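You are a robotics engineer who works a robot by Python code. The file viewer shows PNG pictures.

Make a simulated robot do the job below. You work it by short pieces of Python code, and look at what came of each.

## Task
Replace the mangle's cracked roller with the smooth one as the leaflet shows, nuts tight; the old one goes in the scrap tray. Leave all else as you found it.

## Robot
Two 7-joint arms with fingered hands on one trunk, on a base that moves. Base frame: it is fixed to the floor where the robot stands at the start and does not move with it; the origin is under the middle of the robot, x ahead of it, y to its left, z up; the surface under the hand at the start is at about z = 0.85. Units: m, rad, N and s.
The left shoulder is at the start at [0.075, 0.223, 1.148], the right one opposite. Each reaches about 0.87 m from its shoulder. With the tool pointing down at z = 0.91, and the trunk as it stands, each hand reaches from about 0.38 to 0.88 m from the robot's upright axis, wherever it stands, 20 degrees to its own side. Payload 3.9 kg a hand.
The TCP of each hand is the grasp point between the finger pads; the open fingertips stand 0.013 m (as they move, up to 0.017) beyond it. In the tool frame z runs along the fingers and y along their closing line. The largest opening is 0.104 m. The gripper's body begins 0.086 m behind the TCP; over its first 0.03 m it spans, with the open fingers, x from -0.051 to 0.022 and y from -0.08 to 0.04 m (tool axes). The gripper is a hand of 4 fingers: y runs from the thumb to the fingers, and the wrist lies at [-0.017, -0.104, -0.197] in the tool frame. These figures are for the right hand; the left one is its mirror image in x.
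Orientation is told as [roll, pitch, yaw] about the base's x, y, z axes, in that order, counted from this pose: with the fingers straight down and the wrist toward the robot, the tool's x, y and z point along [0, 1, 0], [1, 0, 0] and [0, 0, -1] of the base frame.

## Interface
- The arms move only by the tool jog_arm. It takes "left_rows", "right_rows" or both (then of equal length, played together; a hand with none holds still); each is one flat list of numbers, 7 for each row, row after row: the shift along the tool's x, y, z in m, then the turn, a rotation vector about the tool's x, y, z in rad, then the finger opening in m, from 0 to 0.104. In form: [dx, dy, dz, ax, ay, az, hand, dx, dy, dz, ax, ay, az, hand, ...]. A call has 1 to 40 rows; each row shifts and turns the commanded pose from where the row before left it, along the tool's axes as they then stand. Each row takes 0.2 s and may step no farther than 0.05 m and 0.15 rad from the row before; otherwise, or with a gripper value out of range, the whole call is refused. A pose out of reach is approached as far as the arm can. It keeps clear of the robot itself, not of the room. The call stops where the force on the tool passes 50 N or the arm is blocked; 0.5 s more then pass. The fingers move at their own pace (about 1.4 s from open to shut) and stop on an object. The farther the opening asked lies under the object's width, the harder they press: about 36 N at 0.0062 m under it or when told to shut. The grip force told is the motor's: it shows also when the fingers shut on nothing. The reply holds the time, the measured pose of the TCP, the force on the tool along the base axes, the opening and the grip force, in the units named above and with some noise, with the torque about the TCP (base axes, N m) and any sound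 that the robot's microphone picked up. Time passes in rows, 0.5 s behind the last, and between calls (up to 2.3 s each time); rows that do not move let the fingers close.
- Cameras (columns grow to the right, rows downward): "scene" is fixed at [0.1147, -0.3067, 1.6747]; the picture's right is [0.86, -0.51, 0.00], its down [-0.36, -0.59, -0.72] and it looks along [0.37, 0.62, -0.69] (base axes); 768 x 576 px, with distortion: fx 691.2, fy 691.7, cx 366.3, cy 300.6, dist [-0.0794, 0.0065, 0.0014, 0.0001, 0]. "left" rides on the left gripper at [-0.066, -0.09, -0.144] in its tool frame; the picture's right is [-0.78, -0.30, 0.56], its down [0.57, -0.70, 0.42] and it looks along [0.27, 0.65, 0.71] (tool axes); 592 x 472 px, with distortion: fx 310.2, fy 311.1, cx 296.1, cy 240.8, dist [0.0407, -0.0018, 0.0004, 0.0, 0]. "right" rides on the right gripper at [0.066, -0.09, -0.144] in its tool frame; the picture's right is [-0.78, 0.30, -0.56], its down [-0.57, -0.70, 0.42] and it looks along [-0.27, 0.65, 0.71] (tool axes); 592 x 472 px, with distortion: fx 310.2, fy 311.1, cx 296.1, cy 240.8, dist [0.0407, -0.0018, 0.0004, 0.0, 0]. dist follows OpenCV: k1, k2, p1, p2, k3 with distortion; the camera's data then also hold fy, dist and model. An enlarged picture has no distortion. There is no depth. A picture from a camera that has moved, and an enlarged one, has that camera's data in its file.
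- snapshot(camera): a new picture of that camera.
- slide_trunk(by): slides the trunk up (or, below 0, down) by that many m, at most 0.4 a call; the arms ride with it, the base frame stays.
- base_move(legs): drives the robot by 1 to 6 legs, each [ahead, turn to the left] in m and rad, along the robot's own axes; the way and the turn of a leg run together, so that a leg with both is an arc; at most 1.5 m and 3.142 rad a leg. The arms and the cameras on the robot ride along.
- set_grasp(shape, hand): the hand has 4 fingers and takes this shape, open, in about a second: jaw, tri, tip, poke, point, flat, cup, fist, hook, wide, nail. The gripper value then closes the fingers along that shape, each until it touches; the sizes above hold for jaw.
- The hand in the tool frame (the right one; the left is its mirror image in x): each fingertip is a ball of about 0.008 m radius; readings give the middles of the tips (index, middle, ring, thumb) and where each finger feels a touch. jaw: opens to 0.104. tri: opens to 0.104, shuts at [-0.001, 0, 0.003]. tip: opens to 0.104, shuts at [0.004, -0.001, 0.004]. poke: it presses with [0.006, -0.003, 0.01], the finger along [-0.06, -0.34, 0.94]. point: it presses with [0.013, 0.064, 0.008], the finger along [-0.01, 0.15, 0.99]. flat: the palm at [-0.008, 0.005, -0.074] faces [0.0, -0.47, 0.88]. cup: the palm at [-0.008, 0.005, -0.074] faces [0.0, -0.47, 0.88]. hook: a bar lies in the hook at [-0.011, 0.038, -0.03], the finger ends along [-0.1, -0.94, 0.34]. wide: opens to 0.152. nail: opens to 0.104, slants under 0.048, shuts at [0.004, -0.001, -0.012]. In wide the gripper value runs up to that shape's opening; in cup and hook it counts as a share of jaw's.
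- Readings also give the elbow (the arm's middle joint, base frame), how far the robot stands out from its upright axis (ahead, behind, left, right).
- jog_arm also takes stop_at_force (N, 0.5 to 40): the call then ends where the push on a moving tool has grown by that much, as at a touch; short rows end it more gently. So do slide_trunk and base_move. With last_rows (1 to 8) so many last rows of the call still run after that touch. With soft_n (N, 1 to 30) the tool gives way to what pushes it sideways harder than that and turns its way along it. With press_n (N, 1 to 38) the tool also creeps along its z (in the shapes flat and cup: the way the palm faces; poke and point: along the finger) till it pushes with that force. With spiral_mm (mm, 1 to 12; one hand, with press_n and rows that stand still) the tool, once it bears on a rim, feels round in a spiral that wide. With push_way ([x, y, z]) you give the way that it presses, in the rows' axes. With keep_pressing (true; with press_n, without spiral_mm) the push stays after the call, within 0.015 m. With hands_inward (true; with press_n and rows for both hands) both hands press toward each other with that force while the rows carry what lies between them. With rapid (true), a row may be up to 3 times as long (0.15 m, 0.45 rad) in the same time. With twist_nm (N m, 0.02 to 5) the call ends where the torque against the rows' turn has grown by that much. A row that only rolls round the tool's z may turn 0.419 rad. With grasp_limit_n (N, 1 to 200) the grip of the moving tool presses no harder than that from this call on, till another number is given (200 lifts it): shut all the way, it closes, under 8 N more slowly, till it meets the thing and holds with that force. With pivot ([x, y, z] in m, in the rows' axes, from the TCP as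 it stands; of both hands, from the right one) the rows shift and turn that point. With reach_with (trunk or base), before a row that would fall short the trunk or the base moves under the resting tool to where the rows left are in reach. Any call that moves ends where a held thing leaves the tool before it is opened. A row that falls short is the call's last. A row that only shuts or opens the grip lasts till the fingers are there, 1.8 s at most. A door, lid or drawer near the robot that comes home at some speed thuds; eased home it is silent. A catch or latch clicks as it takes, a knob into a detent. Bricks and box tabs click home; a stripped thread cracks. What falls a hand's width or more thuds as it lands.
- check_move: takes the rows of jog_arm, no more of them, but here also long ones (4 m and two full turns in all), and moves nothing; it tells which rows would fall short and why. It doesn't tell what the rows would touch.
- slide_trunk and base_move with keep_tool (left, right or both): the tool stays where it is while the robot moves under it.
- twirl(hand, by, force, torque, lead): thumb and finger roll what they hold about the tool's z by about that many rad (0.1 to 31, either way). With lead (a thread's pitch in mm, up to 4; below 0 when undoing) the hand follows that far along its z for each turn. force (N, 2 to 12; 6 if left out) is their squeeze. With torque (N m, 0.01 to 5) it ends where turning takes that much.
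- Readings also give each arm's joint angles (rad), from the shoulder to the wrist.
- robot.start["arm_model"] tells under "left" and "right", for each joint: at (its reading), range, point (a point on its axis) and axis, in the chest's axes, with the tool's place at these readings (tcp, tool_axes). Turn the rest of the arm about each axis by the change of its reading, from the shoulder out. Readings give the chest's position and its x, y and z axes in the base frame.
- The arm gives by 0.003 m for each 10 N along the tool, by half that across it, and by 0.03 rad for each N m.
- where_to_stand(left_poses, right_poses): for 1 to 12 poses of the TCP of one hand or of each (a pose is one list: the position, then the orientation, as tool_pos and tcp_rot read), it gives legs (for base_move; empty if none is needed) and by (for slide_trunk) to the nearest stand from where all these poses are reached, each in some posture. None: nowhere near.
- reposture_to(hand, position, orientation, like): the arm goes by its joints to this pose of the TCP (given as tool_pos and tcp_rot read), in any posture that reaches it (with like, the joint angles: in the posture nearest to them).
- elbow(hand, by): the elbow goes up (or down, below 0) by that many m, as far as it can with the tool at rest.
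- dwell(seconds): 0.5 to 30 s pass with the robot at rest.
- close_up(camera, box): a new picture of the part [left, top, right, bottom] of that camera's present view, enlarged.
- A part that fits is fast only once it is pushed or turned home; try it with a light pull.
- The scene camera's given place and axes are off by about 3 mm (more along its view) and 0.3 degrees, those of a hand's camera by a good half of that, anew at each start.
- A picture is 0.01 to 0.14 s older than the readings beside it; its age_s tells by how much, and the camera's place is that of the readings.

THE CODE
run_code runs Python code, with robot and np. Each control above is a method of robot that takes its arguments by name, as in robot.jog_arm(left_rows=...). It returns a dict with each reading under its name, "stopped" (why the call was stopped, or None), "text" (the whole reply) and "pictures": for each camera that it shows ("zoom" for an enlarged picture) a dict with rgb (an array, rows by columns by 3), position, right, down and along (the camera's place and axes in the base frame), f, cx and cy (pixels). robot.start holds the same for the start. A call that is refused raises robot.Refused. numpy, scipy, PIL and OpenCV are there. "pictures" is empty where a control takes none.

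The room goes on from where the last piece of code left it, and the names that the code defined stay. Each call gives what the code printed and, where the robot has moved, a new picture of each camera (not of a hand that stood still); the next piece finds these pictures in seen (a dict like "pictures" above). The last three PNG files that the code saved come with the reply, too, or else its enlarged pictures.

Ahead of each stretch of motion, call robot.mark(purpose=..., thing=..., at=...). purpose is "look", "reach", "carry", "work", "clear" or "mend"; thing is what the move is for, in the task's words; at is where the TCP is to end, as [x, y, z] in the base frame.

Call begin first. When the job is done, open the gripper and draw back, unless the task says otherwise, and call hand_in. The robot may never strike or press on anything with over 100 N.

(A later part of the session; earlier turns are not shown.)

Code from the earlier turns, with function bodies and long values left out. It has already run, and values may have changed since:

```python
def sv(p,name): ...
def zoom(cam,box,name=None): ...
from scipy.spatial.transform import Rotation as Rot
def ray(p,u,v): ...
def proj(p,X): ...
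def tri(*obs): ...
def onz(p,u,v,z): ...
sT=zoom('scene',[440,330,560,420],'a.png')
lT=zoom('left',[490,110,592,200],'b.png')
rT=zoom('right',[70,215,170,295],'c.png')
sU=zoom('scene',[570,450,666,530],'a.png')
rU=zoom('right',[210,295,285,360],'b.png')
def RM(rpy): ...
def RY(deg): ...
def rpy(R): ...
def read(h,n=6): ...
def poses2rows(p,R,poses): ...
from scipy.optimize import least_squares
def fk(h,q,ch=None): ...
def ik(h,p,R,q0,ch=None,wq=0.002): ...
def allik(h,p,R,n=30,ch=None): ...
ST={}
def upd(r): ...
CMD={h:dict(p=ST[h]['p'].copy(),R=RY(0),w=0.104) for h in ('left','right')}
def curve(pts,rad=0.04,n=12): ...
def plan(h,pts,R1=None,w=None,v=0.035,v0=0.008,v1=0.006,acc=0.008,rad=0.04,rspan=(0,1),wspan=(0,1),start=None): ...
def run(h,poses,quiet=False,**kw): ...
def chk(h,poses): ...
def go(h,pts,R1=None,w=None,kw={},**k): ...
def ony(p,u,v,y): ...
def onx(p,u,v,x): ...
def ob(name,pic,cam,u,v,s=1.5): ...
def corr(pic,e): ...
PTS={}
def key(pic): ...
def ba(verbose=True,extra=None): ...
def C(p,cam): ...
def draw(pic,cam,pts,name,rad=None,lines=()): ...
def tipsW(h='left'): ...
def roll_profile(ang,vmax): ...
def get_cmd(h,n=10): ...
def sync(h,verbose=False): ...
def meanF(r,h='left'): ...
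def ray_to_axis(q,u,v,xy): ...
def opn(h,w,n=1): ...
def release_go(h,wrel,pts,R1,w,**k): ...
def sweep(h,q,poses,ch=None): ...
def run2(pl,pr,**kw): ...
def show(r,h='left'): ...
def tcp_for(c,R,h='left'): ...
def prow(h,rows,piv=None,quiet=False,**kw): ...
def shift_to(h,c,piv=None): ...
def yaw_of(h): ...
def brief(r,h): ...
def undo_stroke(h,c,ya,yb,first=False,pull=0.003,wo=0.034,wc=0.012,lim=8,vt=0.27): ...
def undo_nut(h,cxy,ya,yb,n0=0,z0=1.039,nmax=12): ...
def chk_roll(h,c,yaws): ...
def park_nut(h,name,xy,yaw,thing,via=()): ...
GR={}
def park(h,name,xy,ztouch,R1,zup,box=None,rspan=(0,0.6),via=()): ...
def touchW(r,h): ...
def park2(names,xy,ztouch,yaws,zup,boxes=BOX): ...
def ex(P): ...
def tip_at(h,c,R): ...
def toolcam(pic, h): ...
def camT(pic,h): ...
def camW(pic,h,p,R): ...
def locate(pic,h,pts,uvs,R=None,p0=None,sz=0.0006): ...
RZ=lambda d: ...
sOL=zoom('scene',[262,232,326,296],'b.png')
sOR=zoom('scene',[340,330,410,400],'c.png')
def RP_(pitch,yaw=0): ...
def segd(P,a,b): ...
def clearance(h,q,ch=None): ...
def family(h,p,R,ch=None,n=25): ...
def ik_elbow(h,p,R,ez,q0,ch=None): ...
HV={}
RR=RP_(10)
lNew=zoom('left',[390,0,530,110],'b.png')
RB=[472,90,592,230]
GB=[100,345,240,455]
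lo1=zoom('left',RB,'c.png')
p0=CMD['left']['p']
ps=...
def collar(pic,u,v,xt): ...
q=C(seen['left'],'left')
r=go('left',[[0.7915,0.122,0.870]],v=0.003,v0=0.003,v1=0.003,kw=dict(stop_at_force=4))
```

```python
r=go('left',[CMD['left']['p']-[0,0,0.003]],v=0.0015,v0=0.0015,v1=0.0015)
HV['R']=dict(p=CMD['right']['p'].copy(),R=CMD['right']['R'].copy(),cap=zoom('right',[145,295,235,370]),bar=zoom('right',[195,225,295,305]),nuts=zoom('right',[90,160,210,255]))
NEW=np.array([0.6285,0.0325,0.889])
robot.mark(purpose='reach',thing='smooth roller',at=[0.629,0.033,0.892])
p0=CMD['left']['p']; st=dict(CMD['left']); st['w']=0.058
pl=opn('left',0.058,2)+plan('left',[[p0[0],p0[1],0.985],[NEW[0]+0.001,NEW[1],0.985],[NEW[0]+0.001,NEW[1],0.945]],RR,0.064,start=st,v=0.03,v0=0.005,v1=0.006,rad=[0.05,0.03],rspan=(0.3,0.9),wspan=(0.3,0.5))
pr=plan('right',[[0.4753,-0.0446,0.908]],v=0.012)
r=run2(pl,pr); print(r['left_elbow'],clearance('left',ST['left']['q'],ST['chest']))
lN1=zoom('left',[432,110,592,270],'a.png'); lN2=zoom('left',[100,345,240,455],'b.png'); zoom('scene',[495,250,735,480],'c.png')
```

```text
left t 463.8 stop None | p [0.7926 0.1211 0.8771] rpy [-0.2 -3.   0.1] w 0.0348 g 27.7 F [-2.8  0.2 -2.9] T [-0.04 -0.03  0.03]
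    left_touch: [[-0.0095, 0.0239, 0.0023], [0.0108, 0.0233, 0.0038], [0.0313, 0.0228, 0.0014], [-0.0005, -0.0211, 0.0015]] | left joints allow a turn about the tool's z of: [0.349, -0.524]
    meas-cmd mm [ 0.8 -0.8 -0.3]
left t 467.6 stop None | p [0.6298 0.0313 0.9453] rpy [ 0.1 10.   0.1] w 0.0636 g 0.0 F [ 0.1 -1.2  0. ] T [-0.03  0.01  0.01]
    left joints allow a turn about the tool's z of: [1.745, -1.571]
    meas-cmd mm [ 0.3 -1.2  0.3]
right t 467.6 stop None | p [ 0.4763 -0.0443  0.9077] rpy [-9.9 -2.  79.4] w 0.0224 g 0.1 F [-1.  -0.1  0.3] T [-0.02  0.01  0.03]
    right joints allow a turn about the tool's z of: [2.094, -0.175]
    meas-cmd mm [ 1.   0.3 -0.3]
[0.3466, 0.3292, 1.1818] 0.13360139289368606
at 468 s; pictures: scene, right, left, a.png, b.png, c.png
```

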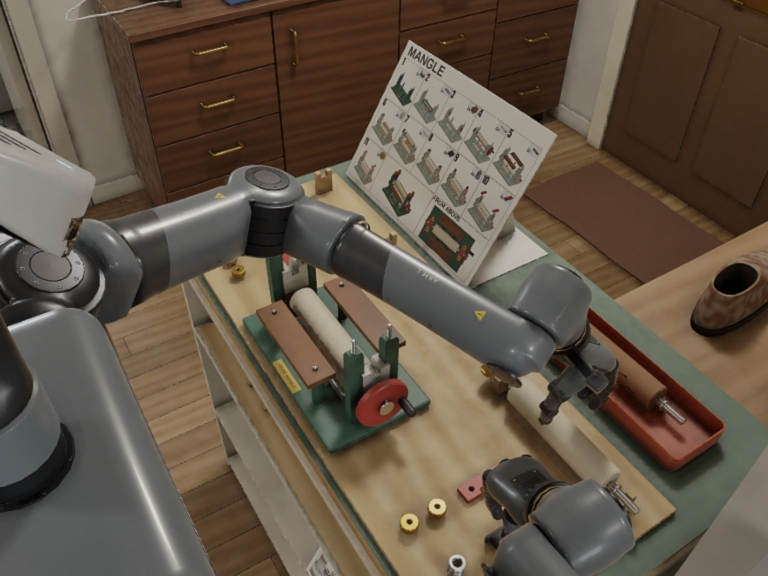

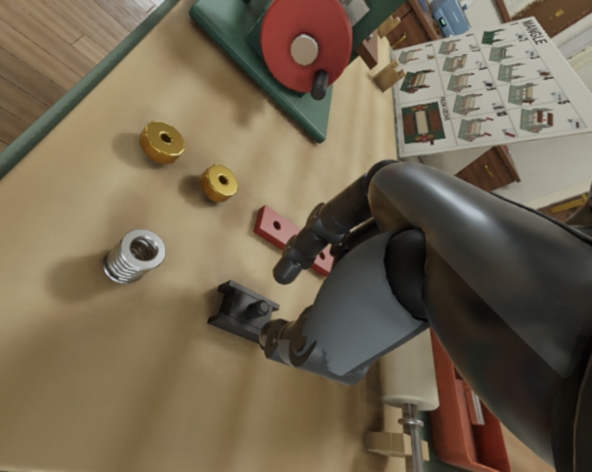

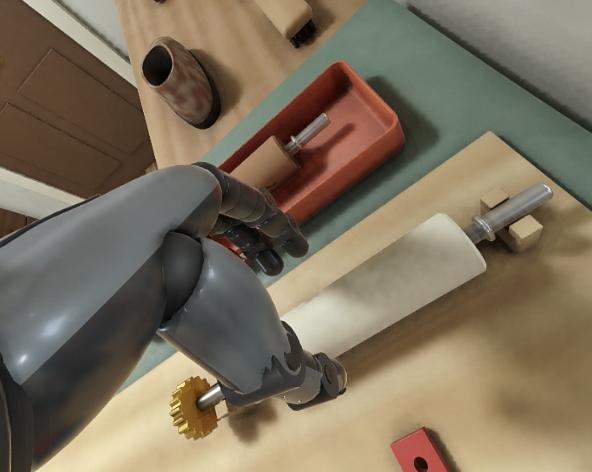

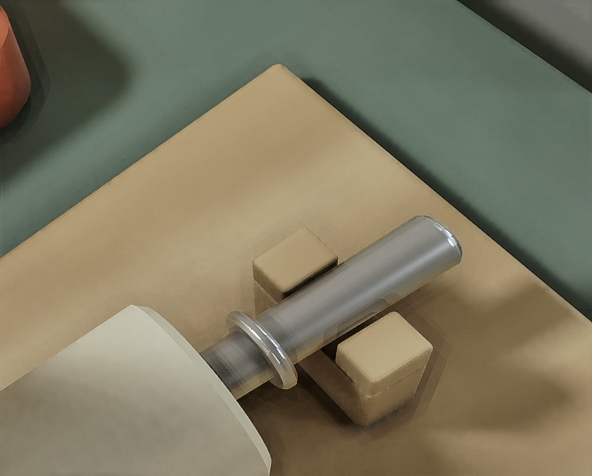

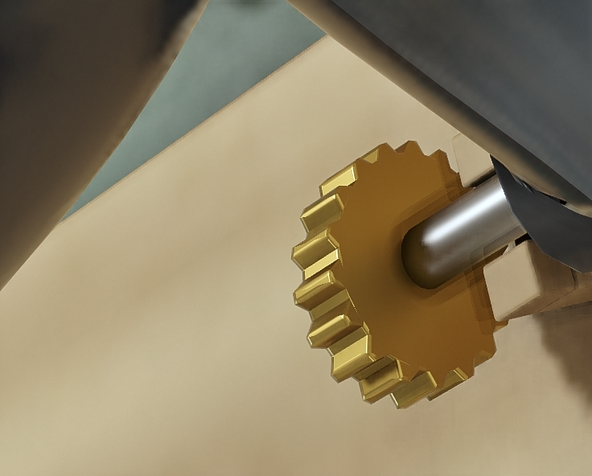

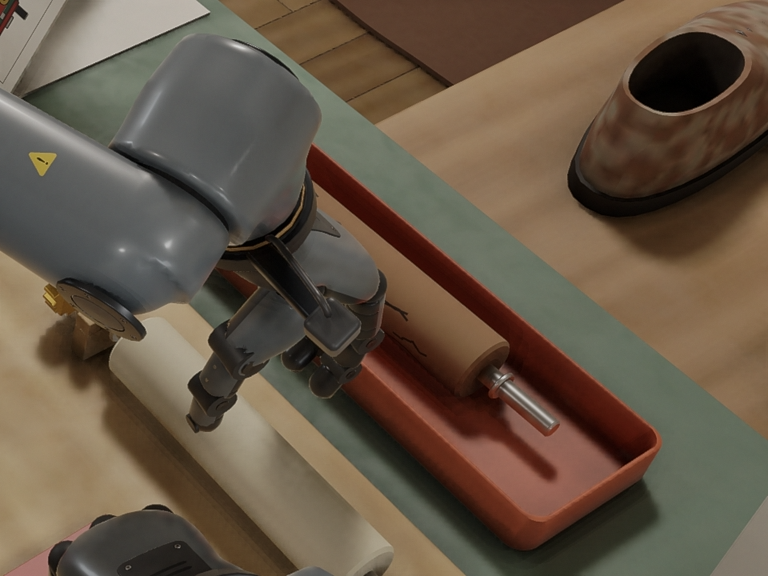

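```python
def W(pic,h='left'): return camW(pic,h,CMD[h]['p'],CMD[h]['R'])
a=tri((W(lN1),262,350),(C(sU,'scene'),364,290),(C(rU,'right'),265,230)); b=tri((W(lN2),433,251),(C(sT,'scene'),364,238))
print('collar',a,'gear junction',b)
print('r3',tri((W(lN1),384,346),(C(sU,'scene'),377,377)),'r4',tri((W(lN1),295,258),(C(sU,'scene'),476,322)))
# the old roller, as it sat in the mangle
qo=camW(GR['old']['pic'],'left',GR['old']['cmd'],GR['old']['R']); qg=camW(GR['old']['gear'],'left',GR['old']['cmd'],GR['old']['R'])
print('old collar',tri((qo,344,227),(C(sOR,'scene'),322,228)),onx(qo,344,227,0.4313),'old gear junction',onx(qg,264,221,0.4311))
print('block inner face corners',[onz(qo,*uv,0.9755) for uv in [(251,93),(506,297),(538,271),(279,73)]])
print('block (scene)',[onz(C(sOR,'scene'),*uv,0.9755) for uv in [(284,392),(273,376),(505,287),(492,273)]])
```

```text
collar (array([ 0.6296, -0.075 ,  0.8884]), [0.001, 0.0002, 0.0012]) gear junction (array([0.6285, 0.1702, 0.8904]), [0.0007, 0.0007])
r3 (array([ 0.6154, -0.0905,  0.8931]), [0.0002, 0.0002]) r4 (array([ 0.6403, -0.0913,  0.8913]), [0.0001, 0.0001])
old collar (array([0.434 , 0.2254, 0.9702]), [0.0011, 0.0011]) [0.4313 0.2271 0.9739] old gear junction [0.4311 0.4638 0.9763]
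block inner face corners [array([0.4545, 0.2223, 0.9755]), array([0.4122, 0.2225, 0.9755]), array([0.4128, 0.2183, 0.9755]), array([0.4545, 0.2183, 0.9755])]
block (scene) [array([0.4097, 0.195 , 0.9755]), array([0.4099, 0.1987, 0.9755]), array([0.4517, 0.1954, 0.9755]), array([0.4515, 0.1991, 0.9755])]
at 468 s; pictures: none, as the robot has not moved
```

```python
T=np.array([0.6293,0.0325,0.8913])
r=go('left',[T],None,0.057,v=0.01,v0=0.005,v1=0.004,wspan=(0,0.3),kw=dict(stop_at_force=4)); print(r['left_elbow'],clearance('left',ST['left']['q'],ST['chest']))
assert not r['stopped']
r=run('left',opn('left',0.028,3),grasp_limit_n=36); print(touchW(r,'left'))
RB2=[440,110,592,260]; GB2=[85,355,225,465]
n0=zoom('left',RB2); g0=zoom('left',GB2)
assert len(touchW(r,'left'))>=3
robot.mark(purpose='carry',thing='smooth roller',at=[0.4315,0.333,0.969])
r=go('left',[T+[0,0,0.03]],v=0.006,v0=0.002,v1=0.006)
n1=zoom('left',RB2,'b.png'); g1=zoom('left',GB2,'c.png'); sv(n0,'a.png')
```

```text
left t 470.1 stop None | p [0.6298 0.031  0.8926] rpy [ 0.1 10.   0.1] w 0.0577 g 0.0 F [-0.8  0.3 -0.3] T [-0.05 -0.01  0.01]
    left joints allow a turn about the tool's z of: [1.745, -1.396]
    meas-cmd mm [ 0.5 -1.5  1.3]
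[0.3455, 0.3194, 1.1576] 0.09686484725112392
left t 471.8 stop None | p [0.63   0.0325 0.8914] rpy [ 0.1 10.  -0.1] w 0.0307 g 19.3 F [-0.5 -0.9  0.1] T [ 0.02  0.01 -0.07]
    left_mean force: [0.14, -0.01, 0.07] | left_touch: [[-0.0089, 0.0198, 0.0032], [0.0114, 0.0197, 0.0031], [0.0318, 0.0203, 0.0012], [0.0, -0.0232, 0.0021]] | left joints allow a turn about the tool's z of: [1.745, -1.396]
    meas-cmd mm [0.7 0.  0.1]
[[0.6489 0.0236 0.8848]
 [0.6489 0.0439 0.8849]
 [0.6498 0.0643 0.8867]
 [0.6068 0.0325 0.8934]]
left t 473.5 stop None | p [0.6306 0.0325 0.9205] rpy [ 0.1 10.   0.1] w 0.0322 g 24.1 F [ 0.2 -0.2 -5. ] T [-0.03  0.   -0.02]
    left_touch: [[-0.0093, 0.0198, 0.0032], [0.0112, 0.0198, 0.0036], [0.0316, 0.0196, 0.0015], [-0.0005, -0.0228, 0.002]] | left joints allow a turn about the tool's z of: [1.745, -1.396]
    meas-cmd mm [ 1.3  0.  -0.8]
at 474 s; pictures: scene, left, b.png, c.png, a.png
```

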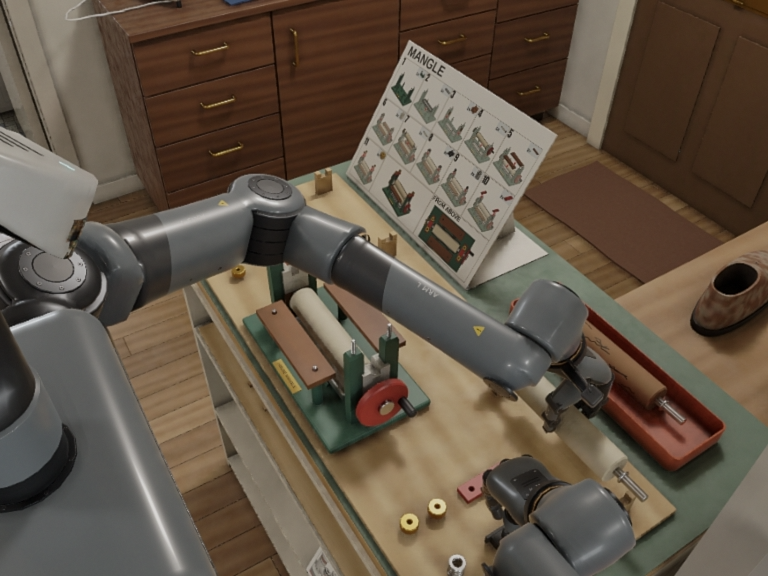

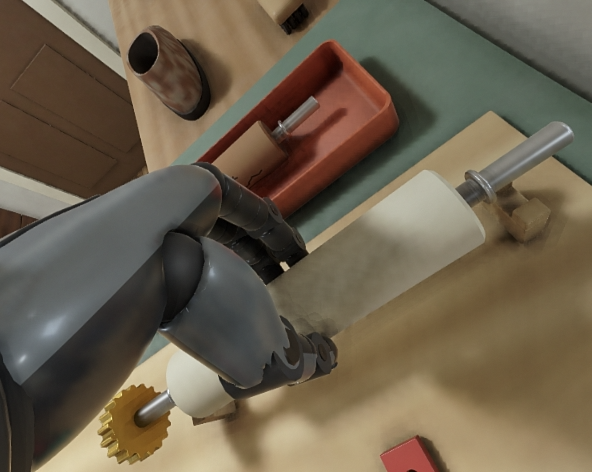

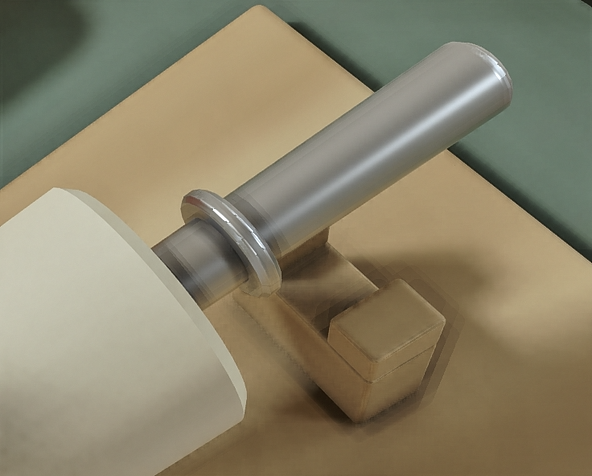

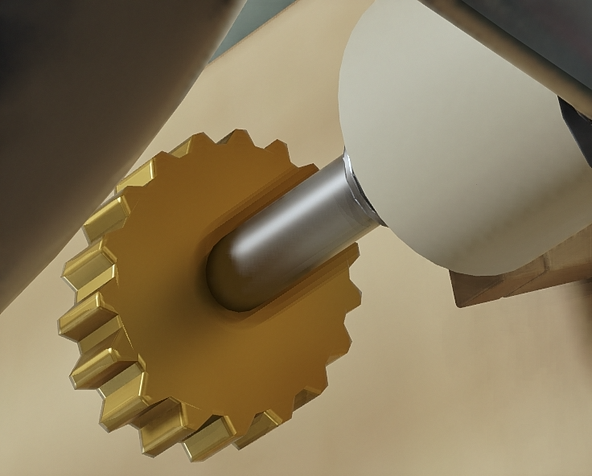

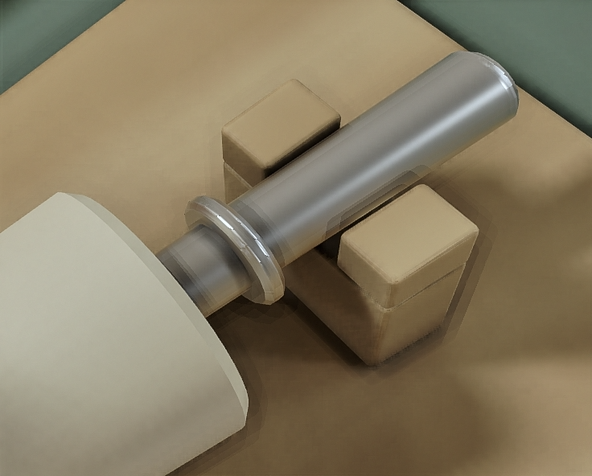

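```python
p0=CMD['left']['p']
ps=plan('left',[[p0[0],0.06,1.095],[0.61,0.22,1.10],[0.4315,0.333,1.10],[0.4315,0.333,1.03]],RR,v=0.03,acc=0.005,v0=0.006,v1=0.004,rad=[0.06,0.07,0.025])
if chk('left',ps):
    r=run('left',ps); print(r['left_elbow'],ST['left']['q'],clearance('left',ST['left']['q'],ST['chest']))
n2=zoom('left',[440,90,592,270],'a.png'); g2=zoom('left',GB2,'b.png'); s2_=zoom('scene',[335,305,415,400],'c.png')
```

```text
24 rows: every row is in reach
left fingertips at the last pose, as now bent (base frame): [[0.455, 0.324, 1.022], [0.455, 0.344, 1.022], [0.456, 0.365, 1.026], [0.402, 0.333, 1.032]]
left t 478.9 stop None | p [0.4329 0.3339 1.03  ] rpy [ 0.  10.   0.1] w 0.0327 g 26.8 F [ 0.   0.5 -4.5] T [-0.01 -0.01 -0.02]
    left_touch: [[-0.0093, 0.0201, 0.0035], [0.0115, 0.0198, 0.0037], [0.0314, 0.0205, 0.0005], [0.0005, -0.0227, 0.002]] | left joints allow a turn about the tool's z of: [3.84, -0.175]
    meas-cmd mm [1.4 0.9 0. ]
[0.0705, 0.461, 1.4086] [ 0.353  2.231 -0.618  2.506  1.372 -0.63   0.976] 0.23128392365237144
at 479 s; pictures: scene, left, a.png, b.png, c.png
```

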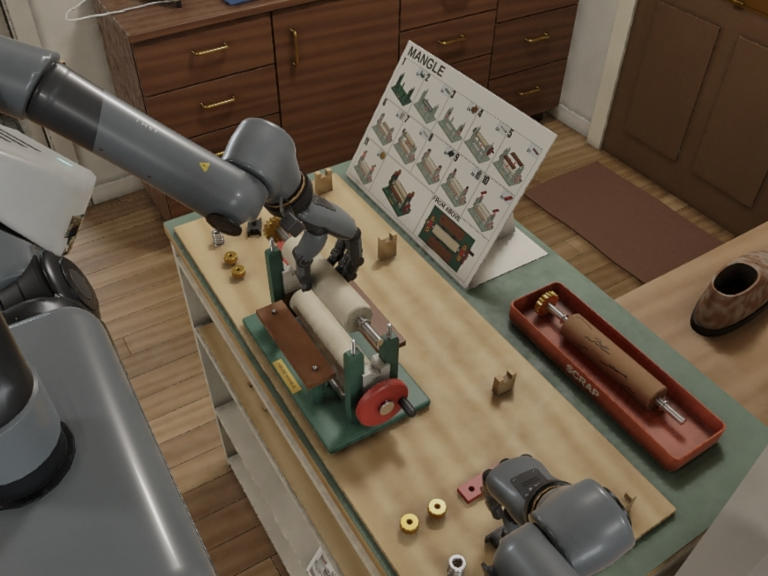

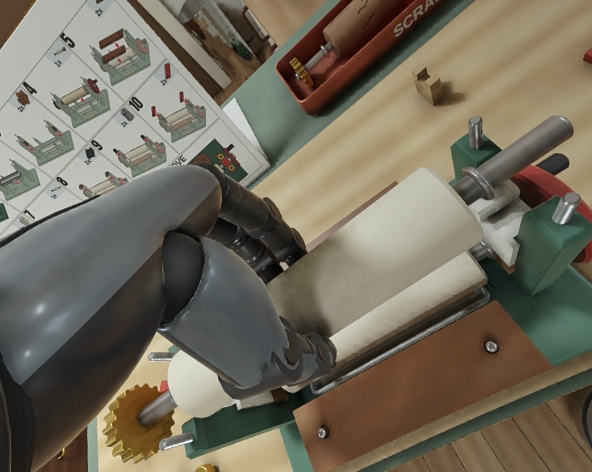

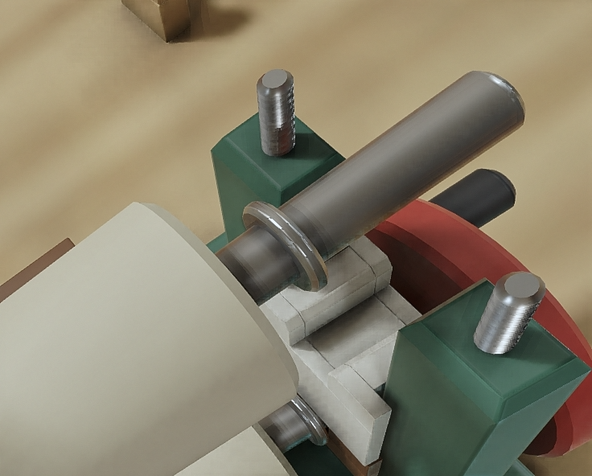

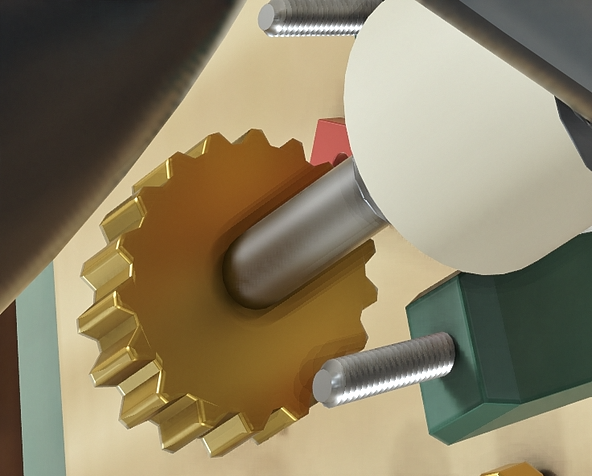

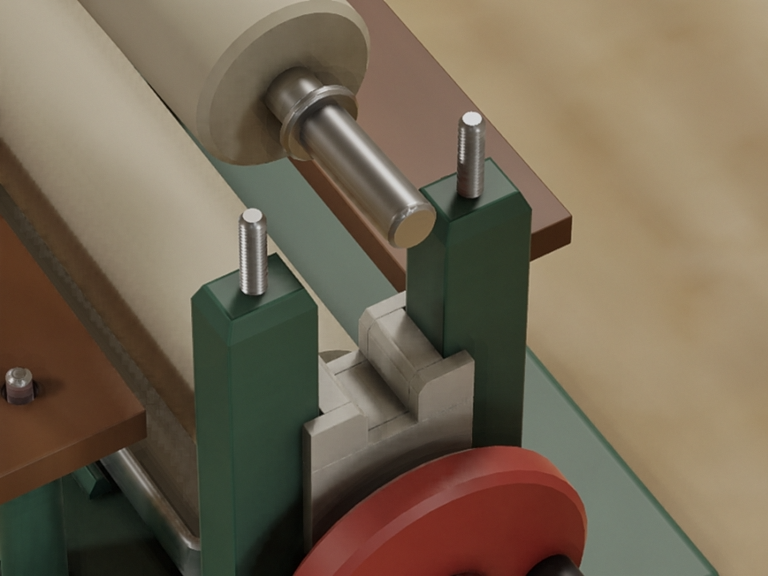

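```python
def pnp(h,obs,sp=0.002,sr=0.005):
    p0,R0_=CMD[h]['p'],CMD[h]['R']
    def f(x):
        R=Rot.from_rotvec(x[3:]).as_matrix()@R0_
        return np.r_[np.concatenate([(proj(camW(pic,h,p0+x[:3],R),P)[0]-uv)/1.5 for pic,P,uv in obs]),x[:3]/sp,x[3:]/sr]
    s=least_squares(f,np.zeros(6),x_scale=1e-3); print('pnp d mm',(s.x[:3]*1000).round(1),'deg',np.degrees(s.x[3:]).round(2),'res',s.fun[:-6].round(1))
    return p0+s.x[:3],Rot.from_rotvec(s.x[3:]).as_matrix()@R0_
p,R=pnp('left',[(n2,PTS['sRf'],(274,78)),(n2,PTS['sRn'],(522,285)),(g2,PTS['sLf'],(266,17)),(g2,PTS['sLn'],(322,386))])
qs_=C(s2_,'scene'); print('scene studs',proj(qs_,[PTS['sRn'],PTS['sRf']]))
col=tri((camW(n2,'left',p,R),286,247),(qs_,318,122)); end=tri((camW(n2,'left',p,R),494,101),(qs_,412,225)); print('collar',col,'end',end)
for L in (0.243,0.245,0.247): print('gear',ony(camW(g2,'left',p,R),258,272,col[0][1]+L))
print('block',[onz(camW(n2,'left',p,R),*uv,0.977) for uv in [(377,420),(391,407)]], tri((camW(n2,'left',p,R),392,262),(qs_,426,378)))
print('lower collar',ony(camW(n2,'left',p,R),309,420,0.2255),onx(camW(n2,'left',p,R),309,420,0.4313))
```

```text
pnp d mm [-0.3  0.8 -0.8] deg [-0.03 -0.14  0.1 ] res [ 0.8 -0.3 -0.5  0.1 -0.3  0.8  0.2 -0.5]
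scene studs [[251.885  213.9879]
 [471.5954 118.4414]]
collar (array([0.431 , 0.2269, 1.0348]), [0.0, 0.0]) end (array([0.4319, 0.1905, 1.0357]), [0.0002, 0.0002])
gear [0.4264 0.4699 1.0285]
gear [0.427  0.4719 1.027 ]
gear [0.4275 0.4739 1.0254]
block [array([0.4102, 0.2228, 0.977 ]), array([0.411 , 0.2191, 0.977 ])] (array([0.4395, 0.1972, 0.9751]), [0.0011, 0.0011])
lower collar [0.4277 0.2255 0.9331] [0.4313 0.2229 0.9178]
at 479 s; pictures: none, as the robot has not moved
```

```python
cl=tri((C(sT,'scene'),463,340),(C(lT,'left'),391,210),(C(rT,'right'),335,249),(camW(lNew,'left',HV['old']['p'],HV['old']['R']),269,177)); print('left collar on rests',cl)
print('by scene only, on the axis:',onx(C(sT,'scene'),463,340,0.6286),onx(C(sU,'scene'),364,290,0.6296),onx(C(sT,'scene'),364,238,0.6285))
print('by scene only, z fixed:',onz(C(sT,'scene'),463,340,0.889),onz(C(sU,'scene'),364,290,0.889),onz(C(sT,'scene'),364,238,0.889),onz(C(sU,'scene'),517,444,0.889))
print('by right cam, z fixed:',onz(C(rT,'right'),335,249,0.889),onz(C(rU,'right'),265,230,0.889),onz(C(rT,'right'),195,165,0.889))
sv(g0,'a.png')
q=camW(GR['old']['gear'],'left',GR['old']['cmd'],GR['old']['R']); print('left block',[onz(q,*uv,0.977) for uv in [(397,186),(379,196),(416,286),(398,288),(279,275),(250,95),(258,150)]])
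print('scene left block',[onz(C(sOL,'scene'),*uv,0.977) for uv in [(279,375),(273,359),(500,292),(492,279)]])
print('scene right block',[onz(qs_,*uv,0.977) for uv in [(311,437),(303,425),(474,362),(465,350)]])
```

```text
left collar on rests (array([0.6282, 0.134 , 0.8913]), [0.0011, 0.0017, 0.0009, 0.0018])
by scene only, on the axis: [0.6286 0.1341 0.8893] [ 0.6296 -0.075   0.888 ] [0.6285 0.1702 0.8893]
by scene only, z fixed: [0.6288 0.1343 0.889 ] [ 0.6289 -0.0753  0.889 ] [0.6287 0.1704 0.889 ] [ 0.6295 -0.1119  0.889 ]
by right cam, z fixed: [0.6301 0.1349 0.889 ] [ 0.6305 -0.0744  0.889 ] [0.6299 0.172  0.889 ]
left block [array([0.4241, 0.4364, 0.977 ]), array([0.4243, 0.44  , 0.977 ]), array([0.4108, 0.4369, 0.977 ]), array([0.4118, 0.4402, 0.977 ]), array([0.4226, 0.4618, 0.977 ]), array([0.4495, 0.4615, 0.977 ]), array([0.441 , 0.4618, 0.977 ])]
scene left block [array([0.4086, 0.4336, 0.977 ]), array([0.4095, 0.4378, 0.977 ]), array([0.4507, 0.4334, 0.977 ]), array([0.4511, 0.4372, 0.977 ])]
scene right block [array([0.4097, 0.1946, 0.977 ]), array([0.4099, 0.1984, 0.977 ]), array([0.4513, 0.1945, 0.977 ]), array([0.4515, 0.1984, 0.977 ])]
at 479 s; pictures: a.png
```

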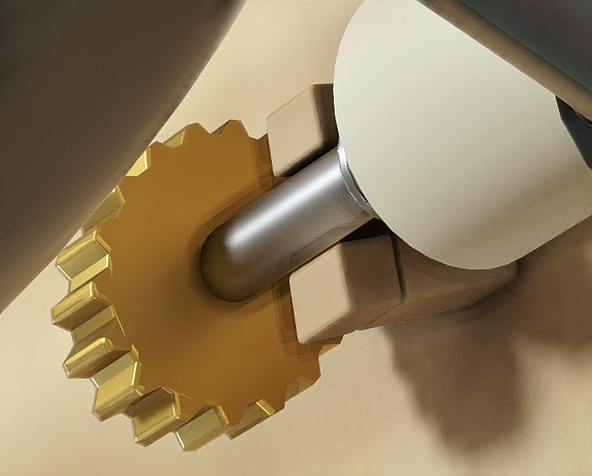

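```python
def align_move(h,a,b,ctr,gain=1.0):
    # a: right collar, b: gear junction (world); bring the axis to +y and the collars' middle to ctr
    u=(b-a)/np.linalg.norm(b-a); ax=np.cross(u,[0,1,0]); Q=Rot.from_rotvec(ax*gain).as_matrix(); mid=a+u*0.10475
    print('tilt/yaw deg',np.degrees(ax).round(2),'mid',mid)
    return np.array(ctr)+Q@(CMD[h]['p']-mid),Q@CMD[h]['R']
a=col[0]; b=ony(camW(g2,'left',p,R),258,272,a[1]+0.2455)
T,Rn=align_move('left',a,b,[0.4312,0.3292,0.991]); print(T,np.degrees(rpy(Rn)))
r=go('left',[T+[0,0,0.02],T],Rn,v=0.007,v0=0.003,v1=0.002,rad=0.01,rspan=(0,0.5),kw=dict(stop_at_force=4))
n3=zoom('left',[440,90,592,270],'a.png'); g3=zoom('left',[85,345,235,472],'b.png'); s3_=zoom('scene',[335,315,415,400],'c.png')
```

```text
tilt/yaw deg [ 1.92  0.   -0.9 ] mid [0.4293 0.3316 1.0313]
[0.4334 0.3306 0.9897] [ 1.949  10.0095 -0.5654]
left t 481.0 stop None | p [0.4342 0.33   0.9905] rpy [ 1.9 10.  -0.6] w 0.0327 g 27.5 F [ 0.2 -0.2 -6.2] T [-0.01  0.    0.02]
    left_touch: [[-0.009, 0.0197, 0.0029], [0.0111, 0.0195, 0.0027], [0.0321, 0.0197, 0.0009], [-0.0007, -0.0229, 0.0022]] | left joints allow a turn about the tool's z of: [3.84, -1.92]
    meas-cmd mm [ 0.8 -0.6  0.8]
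at 481 s; pictures: scene, left, a.png, b.png, c.png
```

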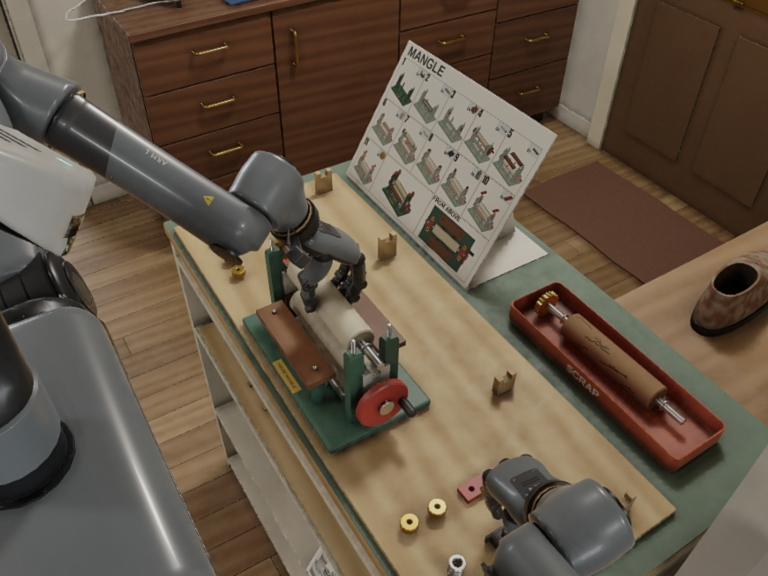

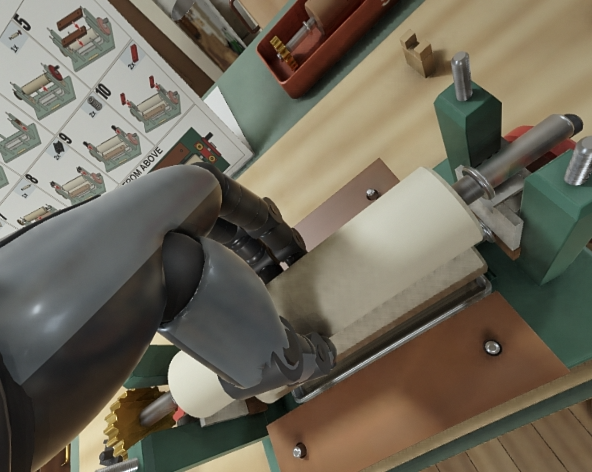

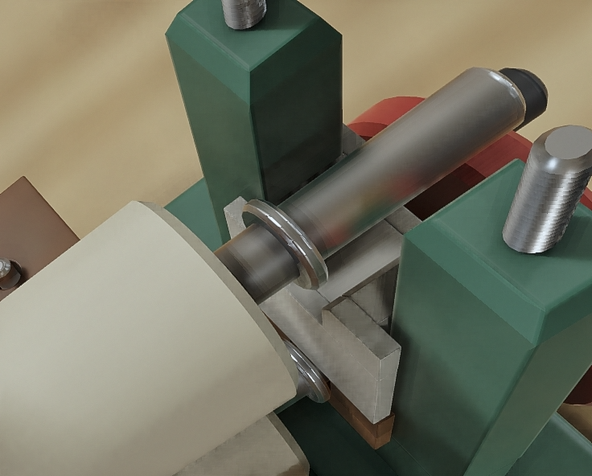

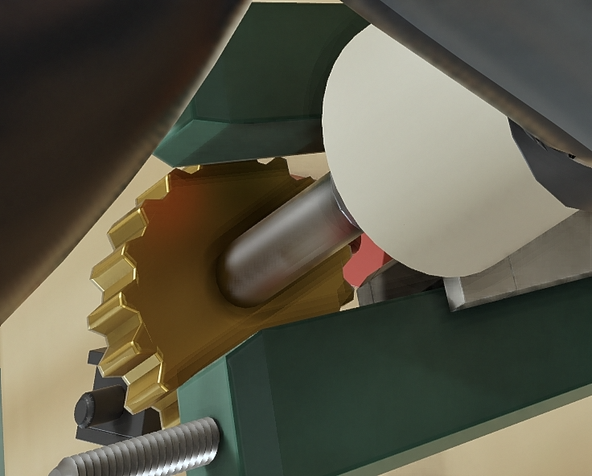

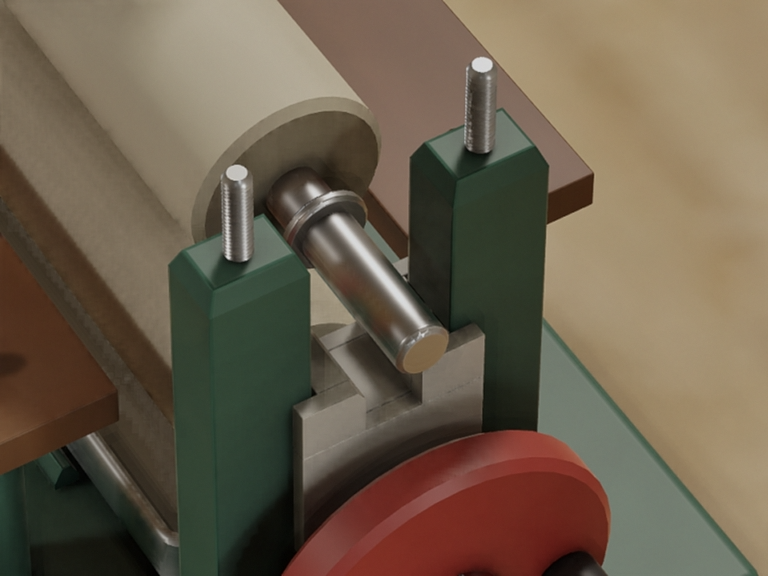

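```python
z1=zoom('left',[430,35,500,105],'a.png'); z2=zoom('left',[270,325,520,472],'b.png'); z3=zoom('right',[240,0,400,110],'c.png')
```

```text
at 481 s; pictures: a.png, b.png, c.png
```

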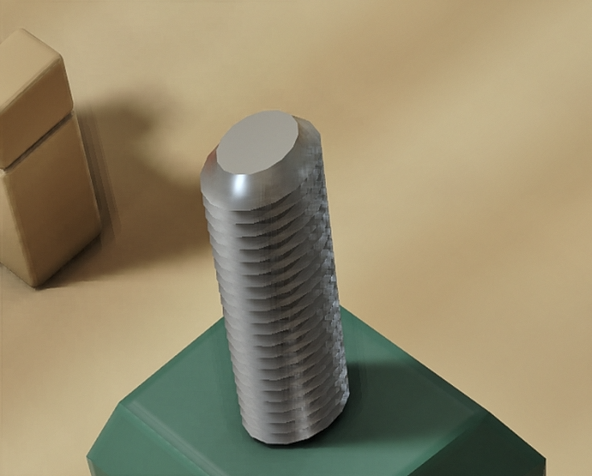

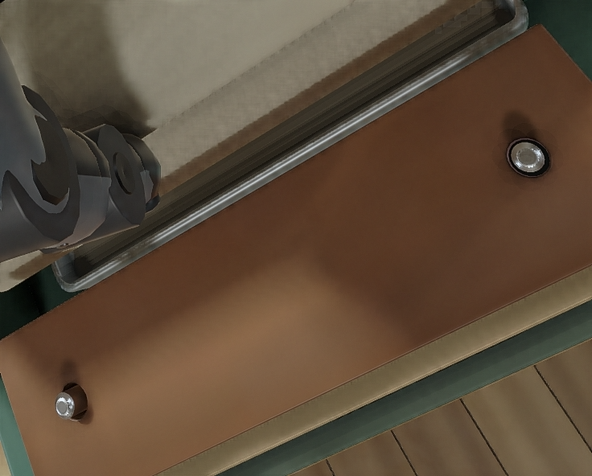

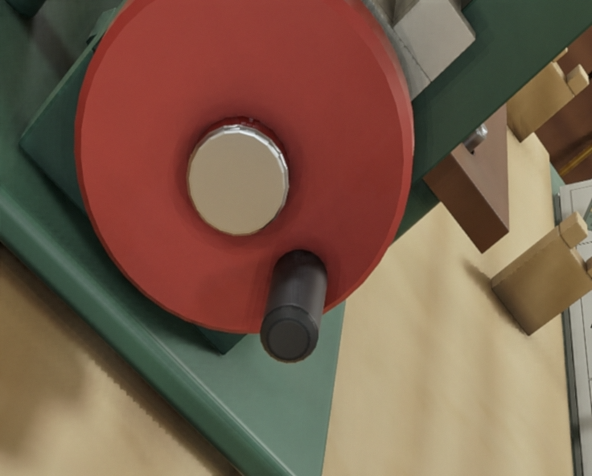

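```python
p,R=pnp('left',[(z1,PTS['sRf'],(258,142)),(n3,PTS['sRn'],(570,143)),(z2,PTS['pinRn'],(529,157)),(z2,PTS['pinLn'],(63,406)),(g3,[*PTS['sLn'][:2],1.0150],(203,440))])
qs_=C(s3_,'scene'); print('scene studs',proj(qs_,[PTS['sRn'],PTS['sRf']]))
qn=camW(n3,'left',p,R)
col=tri((qn,286,245),(qs_,325,218)); end=tri((qn,494,98),(qs_,425,351)); print('collar',col,'end',end)
b=ony(camW(g3,'left',p,R),251,271,col[0][1]+0.2455); print('gear',b)
print('block R inner corner',[onz(qn,*uv,0.977) for uv in [(379,359),(400,347),(223,209)]], 'bottom', ony(qn,376,424,0.2222))
print('block L inner corner',[onz(camW(g3,'left',p,R),*uv,0.977) for uv in [(466,305),(451,309)]])
print('lower collar',onx(qn,308,373,0.4313), onz(qn,308,373,0.923))
```

```text
pnp d mm [ 0.2 -0.1 -0.9] deg [-0.34 -0.06 -0.01] res [ 0.8 -0.7 -1.4  0.2 -1.2  0.8 -1.7  1.2  1.7  0.5]
scene studs [[236.3689 171.4175]
 [481.9184  64.6343]]
collar (array([0.4316, 0.224 , 0.9943]), [0.0009, 0.0009]) end (array([0.4322, 0.1869, 0.9915]), [0.0003, 0.0003])
gear [0.4323 0.4695 0.9885]
block R inner corner [array([0.4106, 0.2228, 0.977 ]), array([0.4104, 0.2191, 0.977 ]), array([0.4514, 0.2228, 0.977 ])] bottom [0.41   0.2222 0.9335]
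block L inner corner [array([0.4097, 0.4331, 0.977 ]), array([0.4104, 0.4366, 0.977 ])]
lower collar [0.4313 0.222  0.9174] [0.4298 0.223  0.923 ]
at 481 s; pictures: none, as the robot has not moved
```

```python
Rn=Rot.from_euler('x',0.5,degrees=True).as_matrix()@CMD['left']['R']; T=CMD['left']['p']+[-0.0007,0.0005,0]
r=go('left',[T-[0,0,0.004],T-[0,0,0.028]],Rn,v=0.0025,v0=0.002,v1=0.002,rad=0.002,rspan=(0,0.2),kw=dict(stop_at_force=3.5)); sync('left',True)
n4=zoom('left',[440,90,592,270],'a.png'); g4=zoom('left',[85,345,235,472],'b.png'); s4_=zoom('scene',[340,330,410,400],'c.png')
```

```text
left t 483.9 stop stopped in row 12 (left hand): the force on the tool changed by as much as was asked; the commanded pose now lies on the row's line, as far along as the tool got | p [0.4327 0.3314 0.9672] rpy [ 2.5 10.2 -0.6] w 0.0325 g 27.4 F [-0.5  0.5 -4.5] T [-0.03 -0.04 -0.08]
    left_touch: [[-0.0095, 0.0198, 0.0032], [0.0105, 0.0199, 0.0026], [0.0315, 0.0186, 0.0012], [0.0007, -0.0229, 0.0019]] | left joints allow a turn about the tool's z of: [3.84, -1.92]
    meas-cmd mm [0. 0. 0.]
cmd [0.4325 0.3312 0.9676] [ 2.45 10.   -0.47] rms 0.00025
at 484 s; pictures: scene, left, a.png, b.png, c.png
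```

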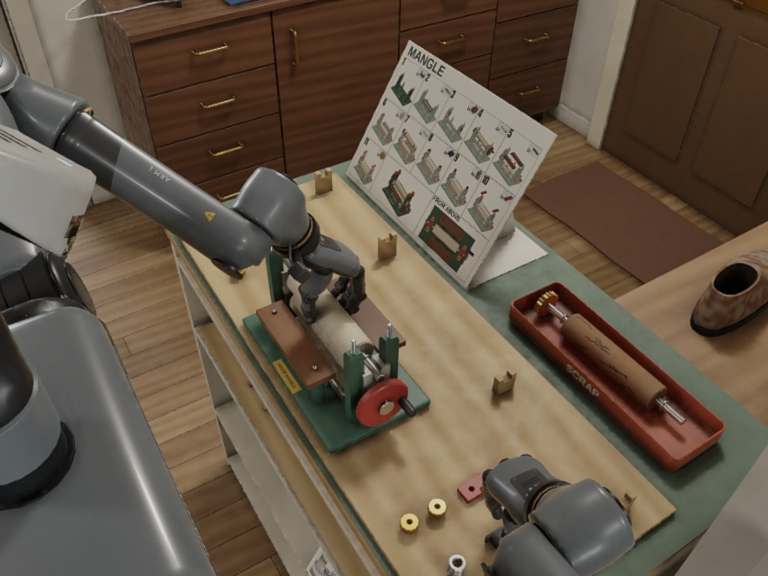

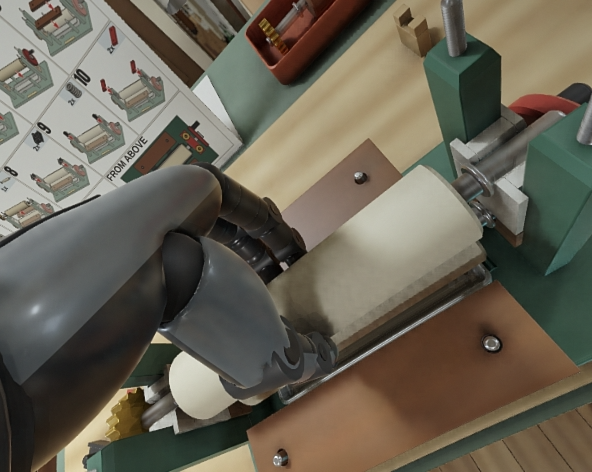

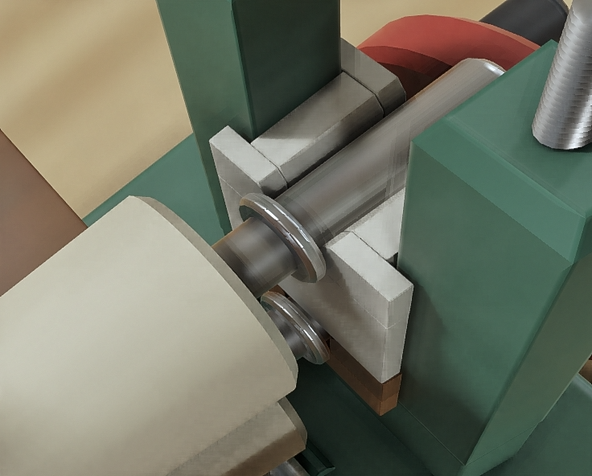

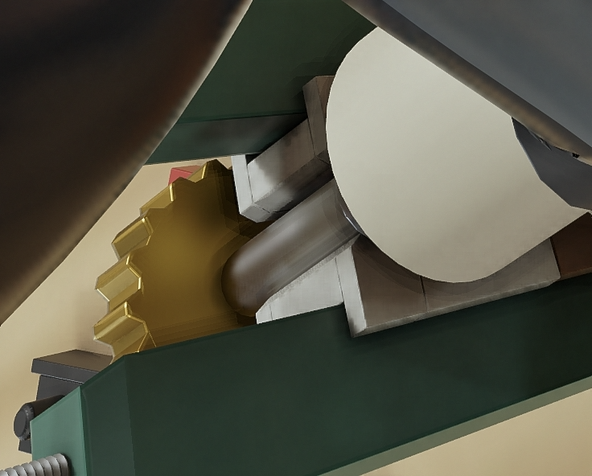

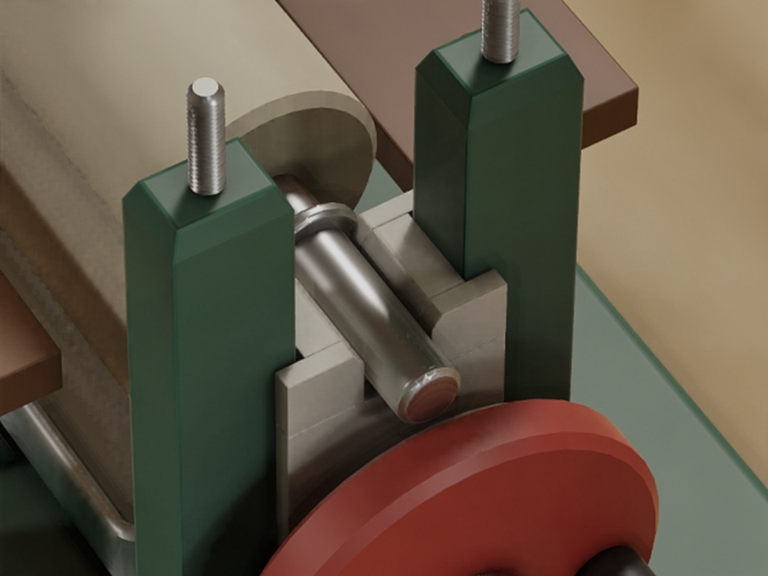

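```python
r=go('left',[CMD['left']['p']-[0,0,0.002]],v=0.001,v0=0.001,v1=0.001)
robot.mark(purpose='clear',thing='smooth roller',at=[0.4325,0.331,1.05])
r=run('left',opn('left',0.058,2))
s5_=zoom('scene',[340,330,410,400],'a.png'); n5=zoom('left',[440,90,592,270],'b.png'); g5=zoom('left',[85,345,235,472],'c.png')
```

```text
left t 484.6 stop None | p [0.4329 0.3314 0.9667] rpy [ 2.7 10.1 -0.6] w 0.0325 g 27.5 F [0.4 1.9 0.9] T [-0.02  0.01 -0.06]
    left_touch: [[-0.0085, 0.0197, 0.0029], [0.0102, 0.0199, 0.0026], [0.0314, 0.0188, 0.0007], [-0.0002, -0.0226, 0.0019]] | left joints allow a turn about the tool's z of: [3.84, -1.92]
    meas-cmd mm [0.4 0.2 1.1]
left t 486.5 stop None | p [0.433  0.3316 0.9668] rpy [ 2.7 10.1 -0.5] w 0.0575 g 0.1 F [ 0.2 -0.7 -0.3] T [-0.01 -0.02  0.01]
    left_mean force: [-0.19, 0.0, -0.6] | left joints allow a turn about the tool's z of: [3.84, -1.92]
    meas-cmd mm [0.5 0.4 1.2]
at 487 s; pictures: scene, left, a.png, b.png, c.png
```

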